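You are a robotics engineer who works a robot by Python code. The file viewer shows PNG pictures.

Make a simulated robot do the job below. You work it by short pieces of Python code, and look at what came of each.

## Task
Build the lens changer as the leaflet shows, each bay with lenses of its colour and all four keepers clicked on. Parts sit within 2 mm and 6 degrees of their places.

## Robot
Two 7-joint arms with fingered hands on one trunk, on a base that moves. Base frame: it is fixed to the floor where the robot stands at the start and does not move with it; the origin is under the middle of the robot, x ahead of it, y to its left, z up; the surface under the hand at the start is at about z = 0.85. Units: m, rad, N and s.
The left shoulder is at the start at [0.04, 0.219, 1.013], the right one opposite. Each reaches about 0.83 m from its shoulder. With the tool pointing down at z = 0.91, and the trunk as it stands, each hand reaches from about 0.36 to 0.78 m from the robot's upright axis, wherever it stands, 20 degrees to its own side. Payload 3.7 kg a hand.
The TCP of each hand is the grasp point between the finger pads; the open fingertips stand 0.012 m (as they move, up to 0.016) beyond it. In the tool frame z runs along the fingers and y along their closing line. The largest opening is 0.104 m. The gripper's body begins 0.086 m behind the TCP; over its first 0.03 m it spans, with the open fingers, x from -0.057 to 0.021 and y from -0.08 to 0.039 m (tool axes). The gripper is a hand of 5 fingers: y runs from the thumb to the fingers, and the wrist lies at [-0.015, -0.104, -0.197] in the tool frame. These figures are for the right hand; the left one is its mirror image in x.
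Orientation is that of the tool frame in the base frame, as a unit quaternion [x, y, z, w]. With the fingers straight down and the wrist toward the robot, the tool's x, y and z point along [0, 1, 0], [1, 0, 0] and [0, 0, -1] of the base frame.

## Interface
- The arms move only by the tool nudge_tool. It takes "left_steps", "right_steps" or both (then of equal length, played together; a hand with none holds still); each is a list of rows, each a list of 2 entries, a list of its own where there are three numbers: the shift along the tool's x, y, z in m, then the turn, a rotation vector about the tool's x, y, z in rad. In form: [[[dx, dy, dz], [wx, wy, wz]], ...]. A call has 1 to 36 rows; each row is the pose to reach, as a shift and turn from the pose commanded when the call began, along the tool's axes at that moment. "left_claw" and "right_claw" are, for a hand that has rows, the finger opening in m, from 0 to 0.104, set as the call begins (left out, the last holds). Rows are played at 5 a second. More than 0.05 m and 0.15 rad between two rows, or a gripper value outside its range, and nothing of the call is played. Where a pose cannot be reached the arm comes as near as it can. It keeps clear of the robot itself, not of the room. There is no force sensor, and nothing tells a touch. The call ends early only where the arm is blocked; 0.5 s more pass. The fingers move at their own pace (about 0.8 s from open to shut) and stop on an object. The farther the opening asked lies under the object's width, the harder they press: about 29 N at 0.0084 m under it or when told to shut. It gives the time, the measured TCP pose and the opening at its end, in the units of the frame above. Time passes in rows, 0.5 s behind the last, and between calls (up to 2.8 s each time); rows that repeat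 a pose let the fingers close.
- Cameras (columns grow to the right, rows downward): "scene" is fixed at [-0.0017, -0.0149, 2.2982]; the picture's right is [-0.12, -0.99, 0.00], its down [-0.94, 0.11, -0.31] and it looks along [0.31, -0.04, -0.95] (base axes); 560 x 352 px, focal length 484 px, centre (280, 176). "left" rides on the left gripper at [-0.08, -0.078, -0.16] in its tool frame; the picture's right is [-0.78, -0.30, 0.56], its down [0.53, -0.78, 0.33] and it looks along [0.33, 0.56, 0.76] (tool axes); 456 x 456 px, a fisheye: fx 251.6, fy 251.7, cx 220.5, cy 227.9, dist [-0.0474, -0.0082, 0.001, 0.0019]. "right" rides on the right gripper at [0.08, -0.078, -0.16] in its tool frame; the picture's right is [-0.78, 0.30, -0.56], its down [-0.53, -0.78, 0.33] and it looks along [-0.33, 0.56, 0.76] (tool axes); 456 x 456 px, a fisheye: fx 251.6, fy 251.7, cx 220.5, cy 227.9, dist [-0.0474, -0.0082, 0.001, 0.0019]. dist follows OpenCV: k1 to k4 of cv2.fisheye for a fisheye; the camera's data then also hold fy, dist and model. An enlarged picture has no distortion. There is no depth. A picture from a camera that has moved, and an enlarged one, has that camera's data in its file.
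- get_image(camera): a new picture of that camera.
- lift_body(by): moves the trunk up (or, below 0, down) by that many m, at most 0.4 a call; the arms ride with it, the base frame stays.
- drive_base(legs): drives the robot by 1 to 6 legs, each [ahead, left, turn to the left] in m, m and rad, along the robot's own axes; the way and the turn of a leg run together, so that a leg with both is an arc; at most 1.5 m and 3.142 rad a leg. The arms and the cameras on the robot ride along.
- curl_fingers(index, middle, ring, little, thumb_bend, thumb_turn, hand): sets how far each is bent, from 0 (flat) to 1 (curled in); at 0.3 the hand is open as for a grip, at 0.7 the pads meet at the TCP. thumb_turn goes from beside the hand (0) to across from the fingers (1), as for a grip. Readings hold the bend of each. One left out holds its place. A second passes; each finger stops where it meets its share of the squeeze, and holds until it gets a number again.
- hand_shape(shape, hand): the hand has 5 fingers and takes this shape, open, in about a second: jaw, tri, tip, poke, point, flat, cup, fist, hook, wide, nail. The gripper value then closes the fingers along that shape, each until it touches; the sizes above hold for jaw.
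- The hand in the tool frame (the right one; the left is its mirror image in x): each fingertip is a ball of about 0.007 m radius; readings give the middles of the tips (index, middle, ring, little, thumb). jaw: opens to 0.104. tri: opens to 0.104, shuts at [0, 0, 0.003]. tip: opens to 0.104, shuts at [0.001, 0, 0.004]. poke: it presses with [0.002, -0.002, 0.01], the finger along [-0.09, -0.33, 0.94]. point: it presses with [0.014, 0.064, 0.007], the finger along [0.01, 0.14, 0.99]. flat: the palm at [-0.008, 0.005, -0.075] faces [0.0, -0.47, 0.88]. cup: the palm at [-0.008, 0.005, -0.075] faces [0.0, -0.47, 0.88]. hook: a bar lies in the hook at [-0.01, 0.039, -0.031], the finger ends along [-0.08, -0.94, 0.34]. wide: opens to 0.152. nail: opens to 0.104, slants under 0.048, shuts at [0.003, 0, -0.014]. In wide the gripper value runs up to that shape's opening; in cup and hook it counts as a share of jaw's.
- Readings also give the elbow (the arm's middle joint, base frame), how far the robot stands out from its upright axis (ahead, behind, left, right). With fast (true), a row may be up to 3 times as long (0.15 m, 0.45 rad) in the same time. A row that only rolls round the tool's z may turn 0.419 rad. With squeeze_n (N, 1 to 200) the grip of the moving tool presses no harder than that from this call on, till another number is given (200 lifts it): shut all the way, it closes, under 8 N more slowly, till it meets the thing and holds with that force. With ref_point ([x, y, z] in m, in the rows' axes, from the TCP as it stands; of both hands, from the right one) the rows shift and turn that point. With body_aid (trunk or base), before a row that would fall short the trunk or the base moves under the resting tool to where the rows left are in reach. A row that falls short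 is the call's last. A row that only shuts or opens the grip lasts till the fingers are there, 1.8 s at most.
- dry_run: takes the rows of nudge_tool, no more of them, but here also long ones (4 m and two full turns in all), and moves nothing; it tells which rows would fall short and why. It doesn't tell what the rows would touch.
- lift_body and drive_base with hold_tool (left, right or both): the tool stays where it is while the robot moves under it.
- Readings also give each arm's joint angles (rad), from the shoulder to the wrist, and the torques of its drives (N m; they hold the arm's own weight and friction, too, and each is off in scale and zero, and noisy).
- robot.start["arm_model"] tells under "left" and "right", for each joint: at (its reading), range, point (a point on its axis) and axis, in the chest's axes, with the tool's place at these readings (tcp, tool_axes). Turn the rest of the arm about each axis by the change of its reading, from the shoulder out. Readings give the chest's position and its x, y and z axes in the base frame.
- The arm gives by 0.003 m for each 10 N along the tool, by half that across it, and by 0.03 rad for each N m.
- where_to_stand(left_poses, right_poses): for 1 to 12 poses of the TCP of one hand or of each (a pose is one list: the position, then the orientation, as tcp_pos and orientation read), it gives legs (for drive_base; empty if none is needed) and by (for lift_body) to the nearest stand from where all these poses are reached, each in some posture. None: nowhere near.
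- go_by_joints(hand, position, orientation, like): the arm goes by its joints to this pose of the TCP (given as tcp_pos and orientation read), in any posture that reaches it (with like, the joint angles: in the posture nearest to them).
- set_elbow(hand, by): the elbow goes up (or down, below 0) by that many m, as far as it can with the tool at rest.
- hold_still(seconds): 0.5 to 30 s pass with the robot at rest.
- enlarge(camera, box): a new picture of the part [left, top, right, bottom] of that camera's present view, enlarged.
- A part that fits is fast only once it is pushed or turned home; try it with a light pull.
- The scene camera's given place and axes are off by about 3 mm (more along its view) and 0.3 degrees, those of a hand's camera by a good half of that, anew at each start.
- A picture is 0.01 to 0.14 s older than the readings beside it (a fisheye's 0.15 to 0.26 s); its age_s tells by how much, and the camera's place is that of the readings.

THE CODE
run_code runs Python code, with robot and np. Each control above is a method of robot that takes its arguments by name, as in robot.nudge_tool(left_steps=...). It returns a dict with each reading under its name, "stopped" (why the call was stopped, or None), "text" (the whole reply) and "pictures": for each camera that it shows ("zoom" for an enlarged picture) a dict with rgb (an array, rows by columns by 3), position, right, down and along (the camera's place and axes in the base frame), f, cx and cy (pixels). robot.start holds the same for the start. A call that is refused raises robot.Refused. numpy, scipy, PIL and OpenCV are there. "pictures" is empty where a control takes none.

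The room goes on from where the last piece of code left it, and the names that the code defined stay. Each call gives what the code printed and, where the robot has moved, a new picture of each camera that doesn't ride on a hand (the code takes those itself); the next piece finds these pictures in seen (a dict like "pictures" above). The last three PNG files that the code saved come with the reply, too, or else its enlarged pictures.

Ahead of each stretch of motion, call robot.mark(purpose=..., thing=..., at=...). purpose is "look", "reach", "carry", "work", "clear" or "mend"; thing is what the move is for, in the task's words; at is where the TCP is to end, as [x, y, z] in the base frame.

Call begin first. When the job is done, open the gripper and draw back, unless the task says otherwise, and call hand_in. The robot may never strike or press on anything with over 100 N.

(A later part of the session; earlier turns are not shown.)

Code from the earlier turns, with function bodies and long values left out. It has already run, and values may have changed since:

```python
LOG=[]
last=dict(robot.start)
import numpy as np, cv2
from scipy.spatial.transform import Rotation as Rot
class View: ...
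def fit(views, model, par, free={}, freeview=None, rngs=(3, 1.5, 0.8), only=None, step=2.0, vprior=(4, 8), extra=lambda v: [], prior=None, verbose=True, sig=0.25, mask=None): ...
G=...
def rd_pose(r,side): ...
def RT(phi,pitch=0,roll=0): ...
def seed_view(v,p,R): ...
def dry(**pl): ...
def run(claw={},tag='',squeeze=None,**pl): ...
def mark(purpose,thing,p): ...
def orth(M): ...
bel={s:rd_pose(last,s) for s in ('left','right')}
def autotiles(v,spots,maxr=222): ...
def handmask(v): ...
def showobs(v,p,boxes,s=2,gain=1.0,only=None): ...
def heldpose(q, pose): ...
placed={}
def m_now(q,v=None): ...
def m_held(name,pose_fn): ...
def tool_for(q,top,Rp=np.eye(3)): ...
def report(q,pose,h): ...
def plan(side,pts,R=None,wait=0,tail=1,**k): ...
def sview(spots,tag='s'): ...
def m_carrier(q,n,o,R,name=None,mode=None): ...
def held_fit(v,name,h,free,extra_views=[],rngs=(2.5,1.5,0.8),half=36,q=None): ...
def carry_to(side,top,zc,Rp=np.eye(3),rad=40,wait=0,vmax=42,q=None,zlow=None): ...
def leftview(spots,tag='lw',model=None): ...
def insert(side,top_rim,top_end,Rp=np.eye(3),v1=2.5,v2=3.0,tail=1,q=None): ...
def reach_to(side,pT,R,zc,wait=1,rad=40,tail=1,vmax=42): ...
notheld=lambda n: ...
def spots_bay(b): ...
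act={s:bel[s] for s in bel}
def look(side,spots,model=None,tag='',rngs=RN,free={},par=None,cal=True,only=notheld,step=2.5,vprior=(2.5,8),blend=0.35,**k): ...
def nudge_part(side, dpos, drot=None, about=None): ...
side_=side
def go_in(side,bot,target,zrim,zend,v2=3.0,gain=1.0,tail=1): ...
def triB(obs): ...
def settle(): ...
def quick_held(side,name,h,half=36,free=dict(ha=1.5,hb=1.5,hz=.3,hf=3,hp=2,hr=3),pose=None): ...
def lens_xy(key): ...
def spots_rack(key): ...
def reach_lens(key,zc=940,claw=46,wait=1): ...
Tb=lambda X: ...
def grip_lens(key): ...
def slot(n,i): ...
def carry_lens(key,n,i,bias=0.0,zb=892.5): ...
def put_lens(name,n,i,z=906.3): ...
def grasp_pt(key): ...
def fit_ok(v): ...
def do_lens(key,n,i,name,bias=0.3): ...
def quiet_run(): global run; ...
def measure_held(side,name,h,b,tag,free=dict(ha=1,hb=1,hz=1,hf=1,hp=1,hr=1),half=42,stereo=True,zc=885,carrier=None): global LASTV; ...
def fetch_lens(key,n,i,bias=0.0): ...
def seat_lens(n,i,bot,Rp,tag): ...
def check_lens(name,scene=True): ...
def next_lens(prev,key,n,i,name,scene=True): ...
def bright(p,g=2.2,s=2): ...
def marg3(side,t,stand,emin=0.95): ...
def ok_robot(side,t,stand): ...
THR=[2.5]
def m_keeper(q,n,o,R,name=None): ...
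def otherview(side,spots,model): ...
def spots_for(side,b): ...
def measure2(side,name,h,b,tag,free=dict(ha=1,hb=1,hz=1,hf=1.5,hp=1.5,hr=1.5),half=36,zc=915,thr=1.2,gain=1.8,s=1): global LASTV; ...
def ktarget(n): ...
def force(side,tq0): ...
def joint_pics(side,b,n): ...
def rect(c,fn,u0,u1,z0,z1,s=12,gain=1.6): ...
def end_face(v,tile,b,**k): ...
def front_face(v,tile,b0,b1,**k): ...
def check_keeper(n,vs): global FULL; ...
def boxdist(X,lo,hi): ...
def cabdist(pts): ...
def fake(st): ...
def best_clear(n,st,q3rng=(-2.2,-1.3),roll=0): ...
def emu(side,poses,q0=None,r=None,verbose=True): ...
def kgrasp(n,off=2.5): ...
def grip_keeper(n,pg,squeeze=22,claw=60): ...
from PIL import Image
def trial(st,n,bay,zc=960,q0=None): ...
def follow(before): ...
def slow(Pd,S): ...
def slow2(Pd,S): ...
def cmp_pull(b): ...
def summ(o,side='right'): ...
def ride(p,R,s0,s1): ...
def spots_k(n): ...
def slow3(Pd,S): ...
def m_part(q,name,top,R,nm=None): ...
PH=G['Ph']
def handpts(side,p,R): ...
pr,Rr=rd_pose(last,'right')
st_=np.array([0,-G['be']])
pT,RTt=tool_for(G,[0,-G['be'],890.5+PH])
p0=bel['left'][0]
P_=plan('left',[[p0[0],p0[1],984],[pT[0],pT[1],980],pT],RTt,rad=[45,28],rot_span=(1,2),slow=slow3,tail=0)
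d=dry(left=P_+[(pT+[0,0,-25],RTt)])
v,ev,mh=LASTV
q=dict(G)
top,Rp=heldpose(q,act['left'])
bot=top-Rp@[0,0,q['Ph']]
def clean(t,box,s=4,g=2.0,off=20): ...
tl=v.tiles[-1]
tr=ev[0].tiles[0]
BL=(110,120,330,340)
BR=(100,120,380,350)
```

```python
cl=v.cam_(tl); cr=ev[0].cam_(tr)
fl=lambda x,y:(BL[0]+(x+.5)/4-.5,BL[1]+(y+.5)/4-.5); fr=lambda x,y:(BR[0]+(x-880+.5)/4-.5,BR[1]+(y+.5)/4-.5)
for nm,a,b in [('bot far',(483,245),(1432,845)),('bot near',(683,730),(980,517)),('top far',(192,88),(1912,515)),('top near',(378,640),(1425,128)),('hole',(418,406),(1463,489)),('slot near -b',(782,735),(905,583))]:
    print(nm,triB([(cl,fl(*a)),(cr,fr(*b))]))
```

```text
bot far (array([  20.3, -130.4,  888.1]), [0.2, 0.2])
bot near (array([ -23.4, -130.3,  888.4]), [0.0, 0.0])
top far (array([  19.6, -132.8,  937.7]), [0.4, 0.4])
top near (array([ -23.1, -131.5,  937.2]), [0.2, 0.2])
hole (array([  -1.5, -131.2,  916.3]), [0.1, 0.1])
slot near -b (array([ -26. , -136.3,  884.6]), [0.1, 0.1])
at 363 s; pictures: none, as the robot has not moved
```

```python
bot=np.array([-1.75,-127.15,888.3]); top=np.array([-1.9,-128.8,937.4])
p,R=act['left']; G.update(ha=top[0]-p[0],hb=top[1]-p[1],hz=top[2]-p[2],hf=0,hp=0,hr=1.9)
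print(heldpose(G,act['left'])[0]-heldpose(G,act['left'])[1]@[0,0,PH])
tq0=np.array(last['left_joint torques'])
P_=go_in('left',bot,[0,-127.7],886.0,865.8,v2=4.0,tail=0,gain=.9)
run(left=P_,tag='Pg in'); settle(); pc=bel['left'][0].copy()
print('F',force('left',tq0),last['left_fingertips'][0],last['left_fingertips'][4])
v,top,bot,Rp=measure2('left','P',PH,-G['be'],'Pgin',zc=898,free=dict(ha=1.5,hb=1.5,hz=2.5,hf=2,hp=1.5,hr=1.5),half=42,thr=1.5,gain=1.6)
print('top',top.round(2),'bot',bot.round(2),'err',(bot[:2]-st_).round(2),'rv',(Rot.from_matrix(Rp).as_rotvec()*57.3).round(2),'defl',act['left'][0][2]-pc[2])
```

```text
[  -1.856  -127.238   888.3769]
left t 365.7 read [   1.9 -128.5  912.8] [ 0.01 -0.16 -0.01] bel [   2.3 -128.4  913.4] [-0.02 -0.02 -0.03] gap 0.0373 q [ 1.62 -0.2  -1.64  1.75  1.   -1.73  1.93] elb [ -13.  167. 1132.] chz 1.1193
F [-2.1  0.  -1.9] [-0.0004, 0.0231, 0.0038] [0.0003, -0.0298, 0.0024]
left Pgin n 254 of 278 med|e| 0.08 in.4 0.90 d [-0.94 -2.75  5.62  0.15  0.97  2.7 ]
vis [   3.32 -129.55  914.73] [-0.03 -0.07 -0.07] vis-bel [ 1.06 -1.13  1.34] [-0.05 -0.06 -0.  ]
right ow n 558 of 601 med|e| 0.08 in.4 0.96 d [ 0.65  2.28 -0.96  3.42 -0.23  1.73]
left Pgin n 268 of 282 med|e| 0.19 in.4 0.85 d [-0.94 -2.75  5.62  0.15  0.97  2.7 ]
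right ow n 189 of 194 med|e| 0.16 in.4 0.83 d [ 0.65  2.28 -0.96  3.42 -0.23  1.73]
ha=-3.11(0.17) hb=-0.78(0.09) hz=2.87(0.13) hf=-0.55(0.31) hp=-0.47(0.46) hr=1.89(0.50)
part top [   0.21 -130.33  917.59] bottom [   0.69 -128.78  868.57] ypr [-0.57 -0.54  1.82]
top [   0.21 -130.33  917.59] bot [   0.69 -128.78  868.57] err [ 0.69 -0.64] rv [ 1.82 -0.55 -0.56] defl 1.3409564191624668
at 366 s; pictures: scene, a.png
```

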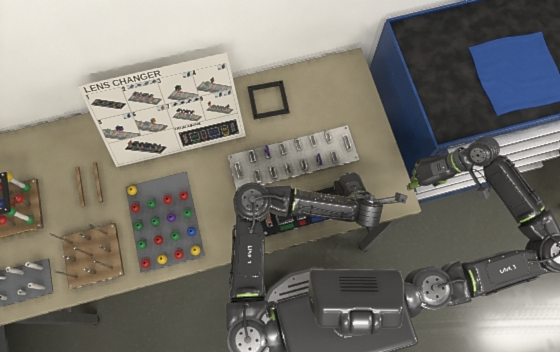

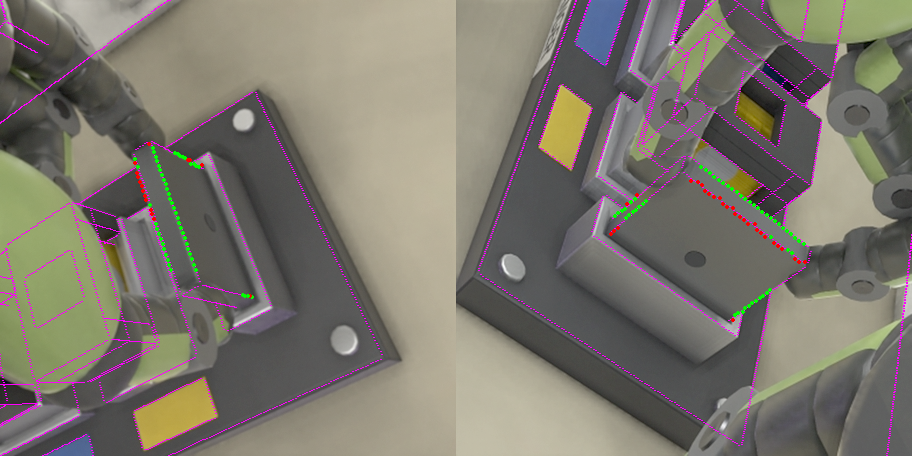

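```python
p0,R0=bel['left']; pe=p0+[-0.2,1.7,-1.5]
mark('work','grey end plate',pe)
run(left=[(p0+(pe-p0)*x,R0) for x in (.6,1.0)],tag='Pg press')
print('F',force('left',tq0))
v,top,bot,Rp=measure2('left','P',PH,-G['be'],'Pgpress',zc=898,free=dict(ha=1.5,hb=1.5,hz=2.5,hf=2,hp=1.5,hr=1.5),half=42,thr=1.5,gain=1.6)
print('top',top.round(2),'bot',bot.round(2),'rv',(Rot.from_matrix(Rp).as_rotvec()*57.3).round(2))
assert abs(top[2]-917.3)<1.0 and abs(top[1]+128.1)<1.8
p0,R0=bel['left']; parkL=np.array([-38,310,975.])
PL=plan('left',[[p0[0],p0[1],966],[55,130,972],parkL],RT(-80),wait=2,rad=[25,90],rot_span=(1,3),vmax=42,slow=lambda Pd,S:np.minimum(7+0.9*S,8+0.75*(S[-1]-S)),tail=0)
oL=emu('left',PL); d=dry(left=PL); assert 'every row' in d['text']
mark('clear','grey end plate',parkL)
run(left=PL,claw={'left':60},tag='L release and clear'); settle()
placed['Pg']=1; G.update(PgA=0.2,PgB=-128.2,PgZ=917.3,PgF=0,PgP=0,PgR=0)
```

```text
left t 366.7 read [   2.4 -126.9  912.5] [ 0.01 -0.16 -0.01] bel [   3.1 -127.9  913.2] [-0.02 -0.04 -0.04] gap 0.0369 q [ 1.62 -0.2  -1.64  1.76  1.   -1.73  1.93] elb [ -11.  170. 1136.] chz 1.1195
F [-0.8  0.  -5.1]
left Pgpress n 253 of 276 med|e| 0.08 in.4 0.91 d [-1.99 -3.5   4.96  1.38  1.71  0.45]
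vis [   3.35 -129.25  914.76] [-0.07 -0.05 -0.12] vis-bel [ 0.23 -1.4   1.54] [-0.08 -0.01 -0.05]
right ow n 553 of 596 med|e| 0.08 in.4 0.97 d [ 0.84  2.25 -1.08  3.43  0.22  1.89]
left Pgpress n 265 of 272 med|e| 0.14 in.4 0.91 d [-1.99 -3.5   4.96  1.38  1.71  0.45]
right ow n 187 of 192 med|e| 0.18 in.4 0.76 d [ 0.84  2.25 -1.08  3.43  0.22  1.89]
ha=-2.92(0.17) hb=-0.57(0.09) hz=2.45(0.13) hf=-0.59(0.29) hp=-0.36(0.45) hr=1.47(0.47)
part top [   0.42 -129.8   917.21] bottom [   0.79 -128.66  868.18] ypr [-0.66 -0.41  1.35]
top [   0.42 -129.8   917.21] bot [   0.79 -128.66  868.18] rv [ 1.34 -0.42 -0.66]
end q [ 1.55  1.54 -1.36  2.14  2.13 -1.27 -0.82] elbow [-289.  566. 1124.] max err 0.0000 min margin 0.20 min cab  end cab 709.0 min elbow z 1124
dry: every row is in reach
left fingertips at the last pose, as now bent (base frame): [[0.267, 0.142, 0.967], [0.267, 0.171, 1.029], [0.281, 0.177, 1.036], [0.293, 0.181, 1.042], [0.25, 0.194, 0.968]]
left t 372.3 read [-39.7 313.3 971.1] [-79.76  -0.17   0.32] bel [-38. 310. 975.] [-80.   0.   0.] gap 0.0627 q [ 1.52  1.55 -1.35  2.15  2.13 -1.25 -0.83] elb [-292.  569. 1124.] chz 1.1219
at 373 s; pictures: scene, a.png
```

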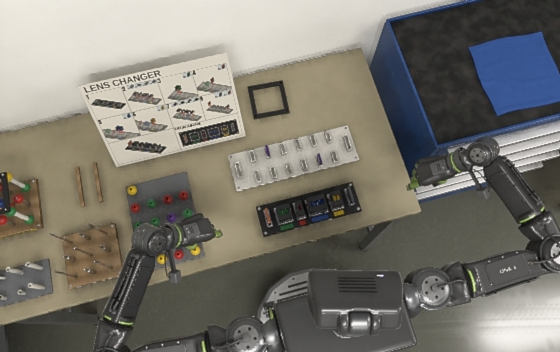

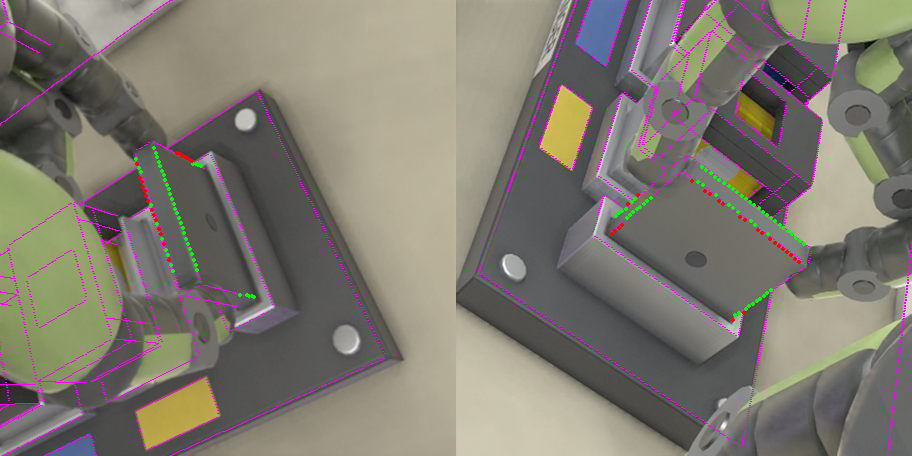

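```python
pr,Rr=rd_pose(last,'left'); bel['left']=(pr+[1.7,0.6,1.8],Rr)
vl=View('left','finL'); seed_view(vl,*bel['left']); vl.others=['right']
autotiles(vl,[([0,120,895],42),([0,60,895],45),([0,-20,895],50),([0,-100,895],50),([140,0,880],55),([140,-110,880],55)])
vr=View('right','finR'); seed_view(vr,*bel['right']); vr.others=['left']
autotiles(vr,[([0,-120,895],42),([0,-60,895],45),([0,20,895],50),([0,100,895],50),([140,0,880],55),([140,110,880],55)])
fixed=lambda n: n.startswith(('board','frame','label','end','rack'))
for w in (vl,vr): fit([w],m_now,G,rngs=(4,2,1.2,.7),mask=handmask,only=fixed,vprior=(2,5),step=2.5)
vs=sview([([0,100,900],45),([0,20,900],45),([0,-40,900],45),([0,-110,900],45)])
fit([vs],m_now,G,rngs=(2.5,1.5,1),mask=handmask,only=fixed,vprior=(.5,.5),step=2.5)
THR[0]=1.5
for nm in ('Po','K3','K1','K4','K2','Pg'):
    FULL={nm} if nm[0]=='K' else set()
    fit([vl,vr,vs],m_now,G,free={nm+k:s for k,s in zip('ABZFPR',(1,1,2,1.5,1.5,1.5))},freeview=[],only=lambda x:x.startswith(nm),rngs=(1.5,.8),step=1.5,mask=handmask,verbose=False)
    print(nm,{k:round(G[nm+k],2) for k in 'ABZFPR'})
THR[0]=2.5; FULL=set()
w=456
o=Image.new('RGB',(4*w,2*w))
for j,vv in enumerate((vl,vr)):
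    for i,t in enumerate(vv.tiles[:4]): o.paste(showobs(vv,t,m_now(G),1,gain=1.5).resize((w,w)),(i*w,j*w))
o.save('a.png')
z=robot.enlarge(camera='scene',box=[250,170,370,245])['pictures']['zoom']['rgb']
Image.fromarray(np.clip(z*1.4,0,255).astype(np.uint8)).resize((z.shape[1]*2,z.shape[0]*2),Image.LANCZOS).save('b.png')
```

```text
left finL n 624 of 638 med|e| 0.07 in.4 0.97 d [-0.94  4.5   4.92  0.17 -0.32  3.95]
right finR n 609 of 620 med|e| 0.05 in.4 0.98 d [ 1.46  1.23  0.43  0.11 -0.14  0.89]
scene s n 766 of 766 med|e| 0.10 in.4 1.00 d [ 1.43 -0.47  6.8   5.72  4.64 -4.14]
Po {'A': 0.31, 'B': 128.23, 'Z': 917.01, 'F': 0.59, 'P': 0.18, 'R': 2.14}
K3 {'A': -0.31, 'B': 78.86, 'Z': 913.78, 'F': 0.32, 'P': -0.12, 'R': -0.08}
K1 {'A': -0.29, 'B': 29.63, 'Z': 913.78, 'F': -0.44, 'P': -0.05, 'R': 0.63}
K4 {'A': 0.32, 'B': -24.85, 'Z': 913.83, 'F': 0.7, 'P': -0.1, 'R': -0.06}
K2 {'A': -0.25, 'B': -84.61, 'Z': 913.81, 'F': 0.83, 'P': -0.08, 'R': 0.3}
Pg {'A': 0.54, 'B': -128.36, 'Z': 917.13, 'F': -0.28, 'P': 0.22, 'R': 0.68}
at 373 s; pictures: a.png, b.png
```

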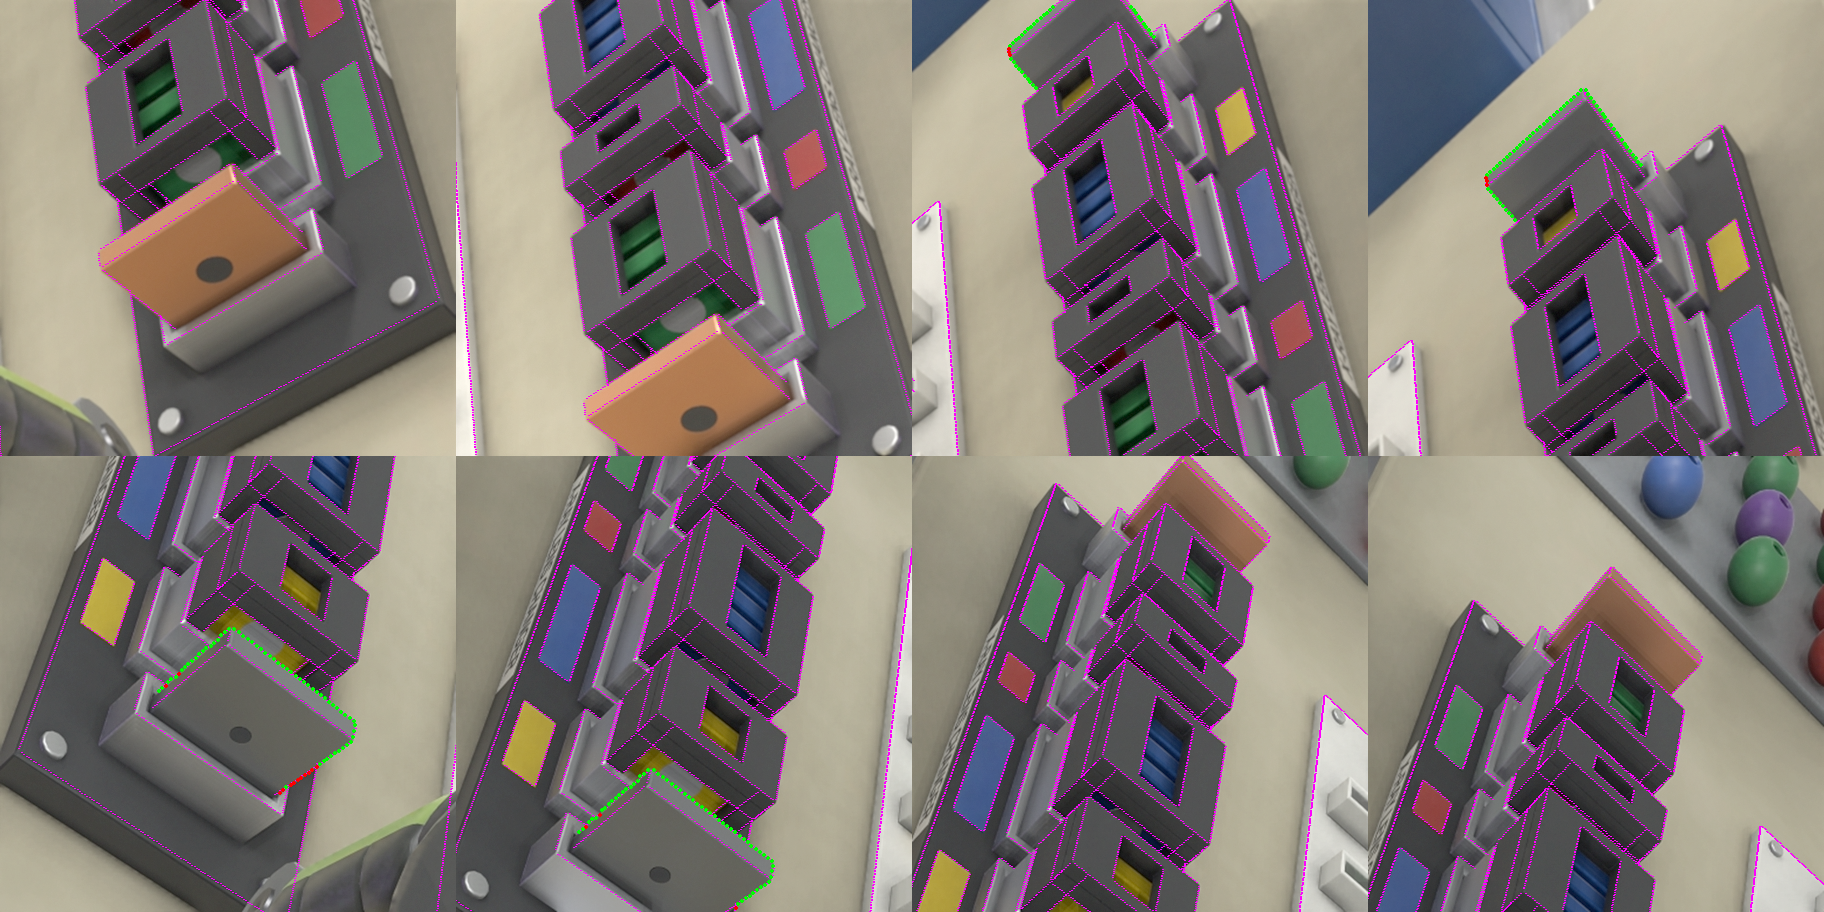

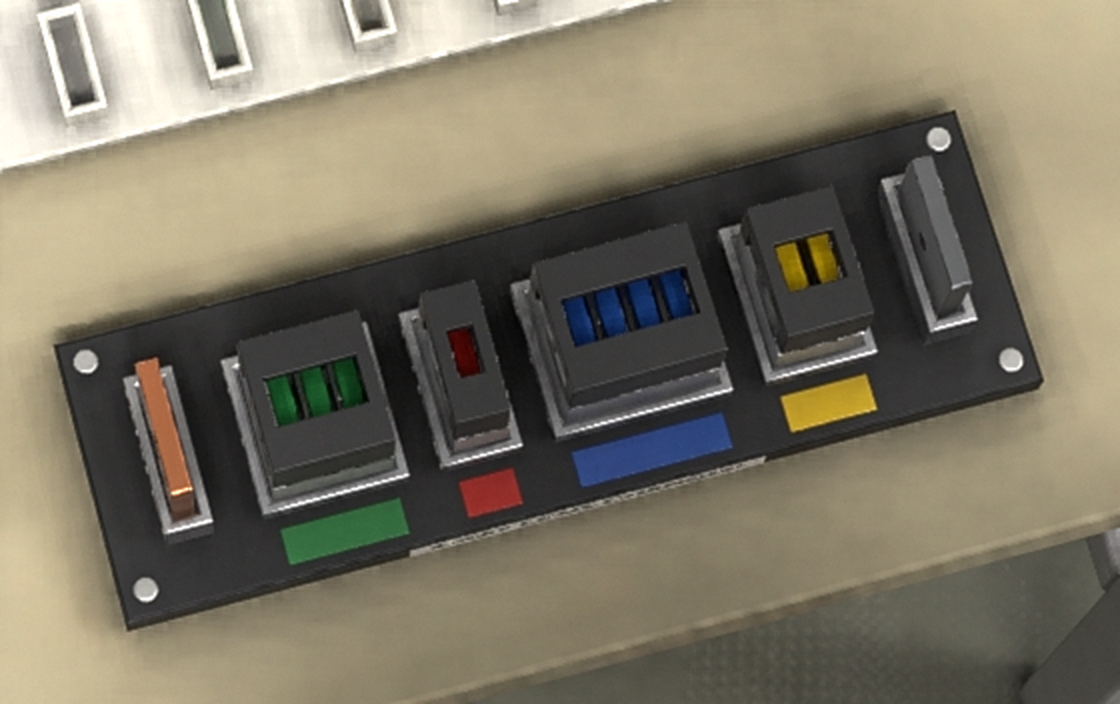

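```python
a=robot.start['pictures']['scene']['rgb']; b=robot.get_image(camera='scene')['pictures']['scene']['rgb']
o=Image.new('RGB',(1120,1408)); o.paste(Image.fromarray(a).resize((1120,704),Image.LANCZOS),(0,0)); o.paste(Image.fromarray(b).resize((1120,704),Image.LANCZOS),(0,704)); o.save('a.png')
print(last['left_finger_gap'],last['right_finger_gap'],[l['stopped'] for l in LOG if l.get('stopped')])
```

```text
0.0627 0.0607 []
at 373 s; pictures: a.png
```

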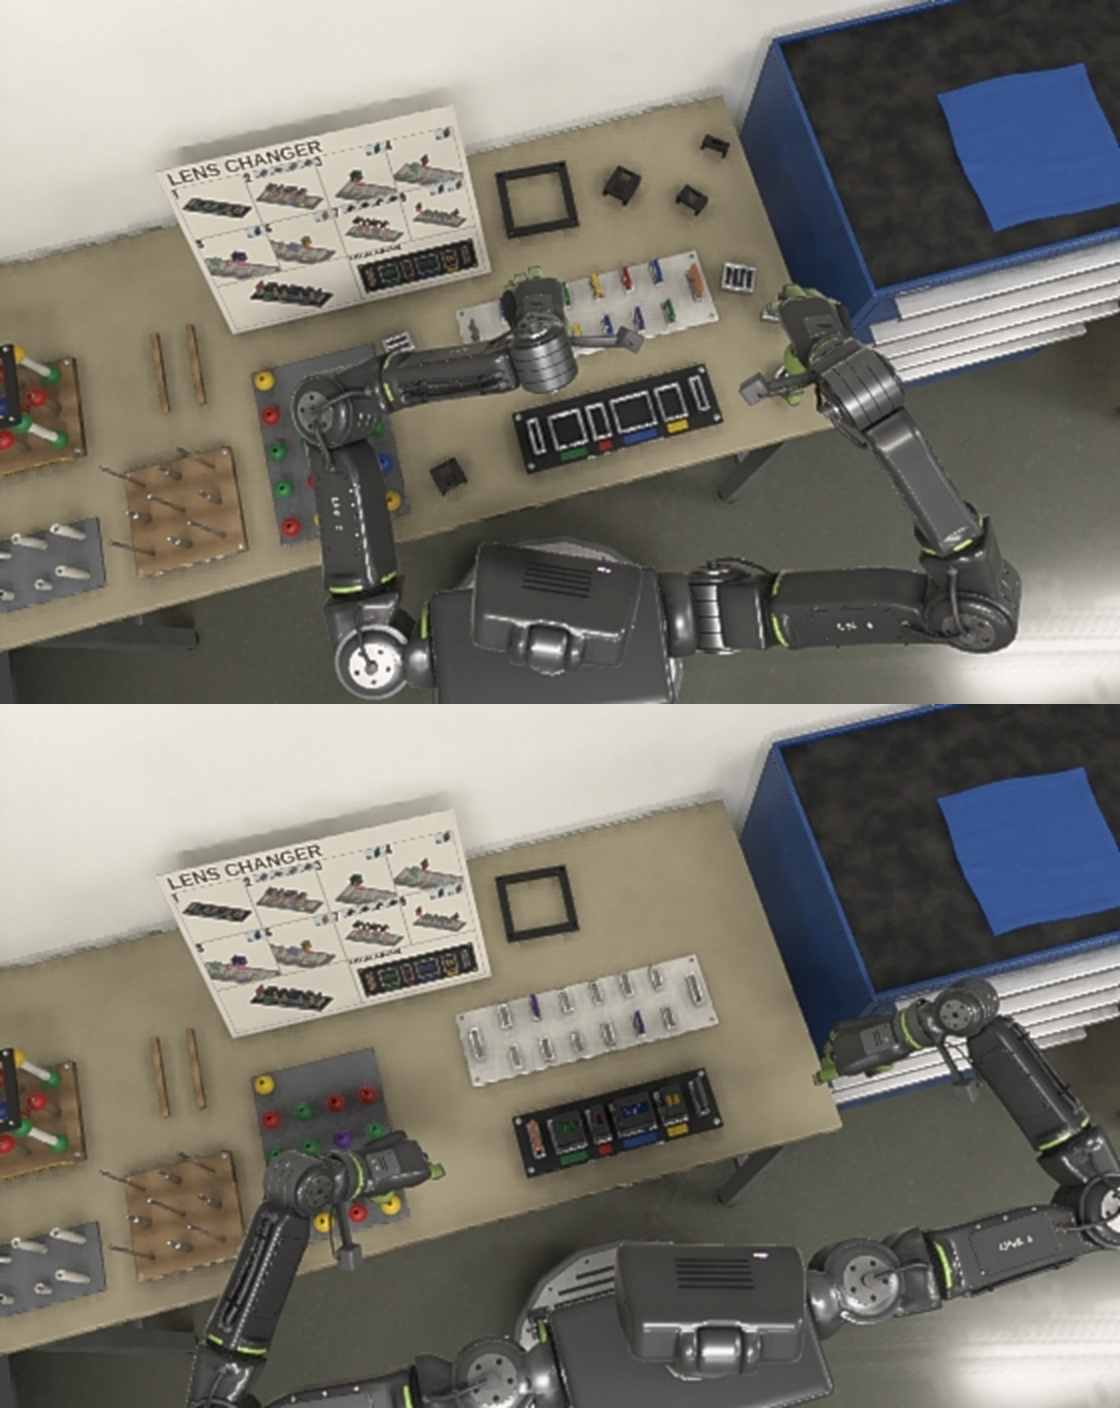

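Request:
hand_in()

```text
Handed in.
```

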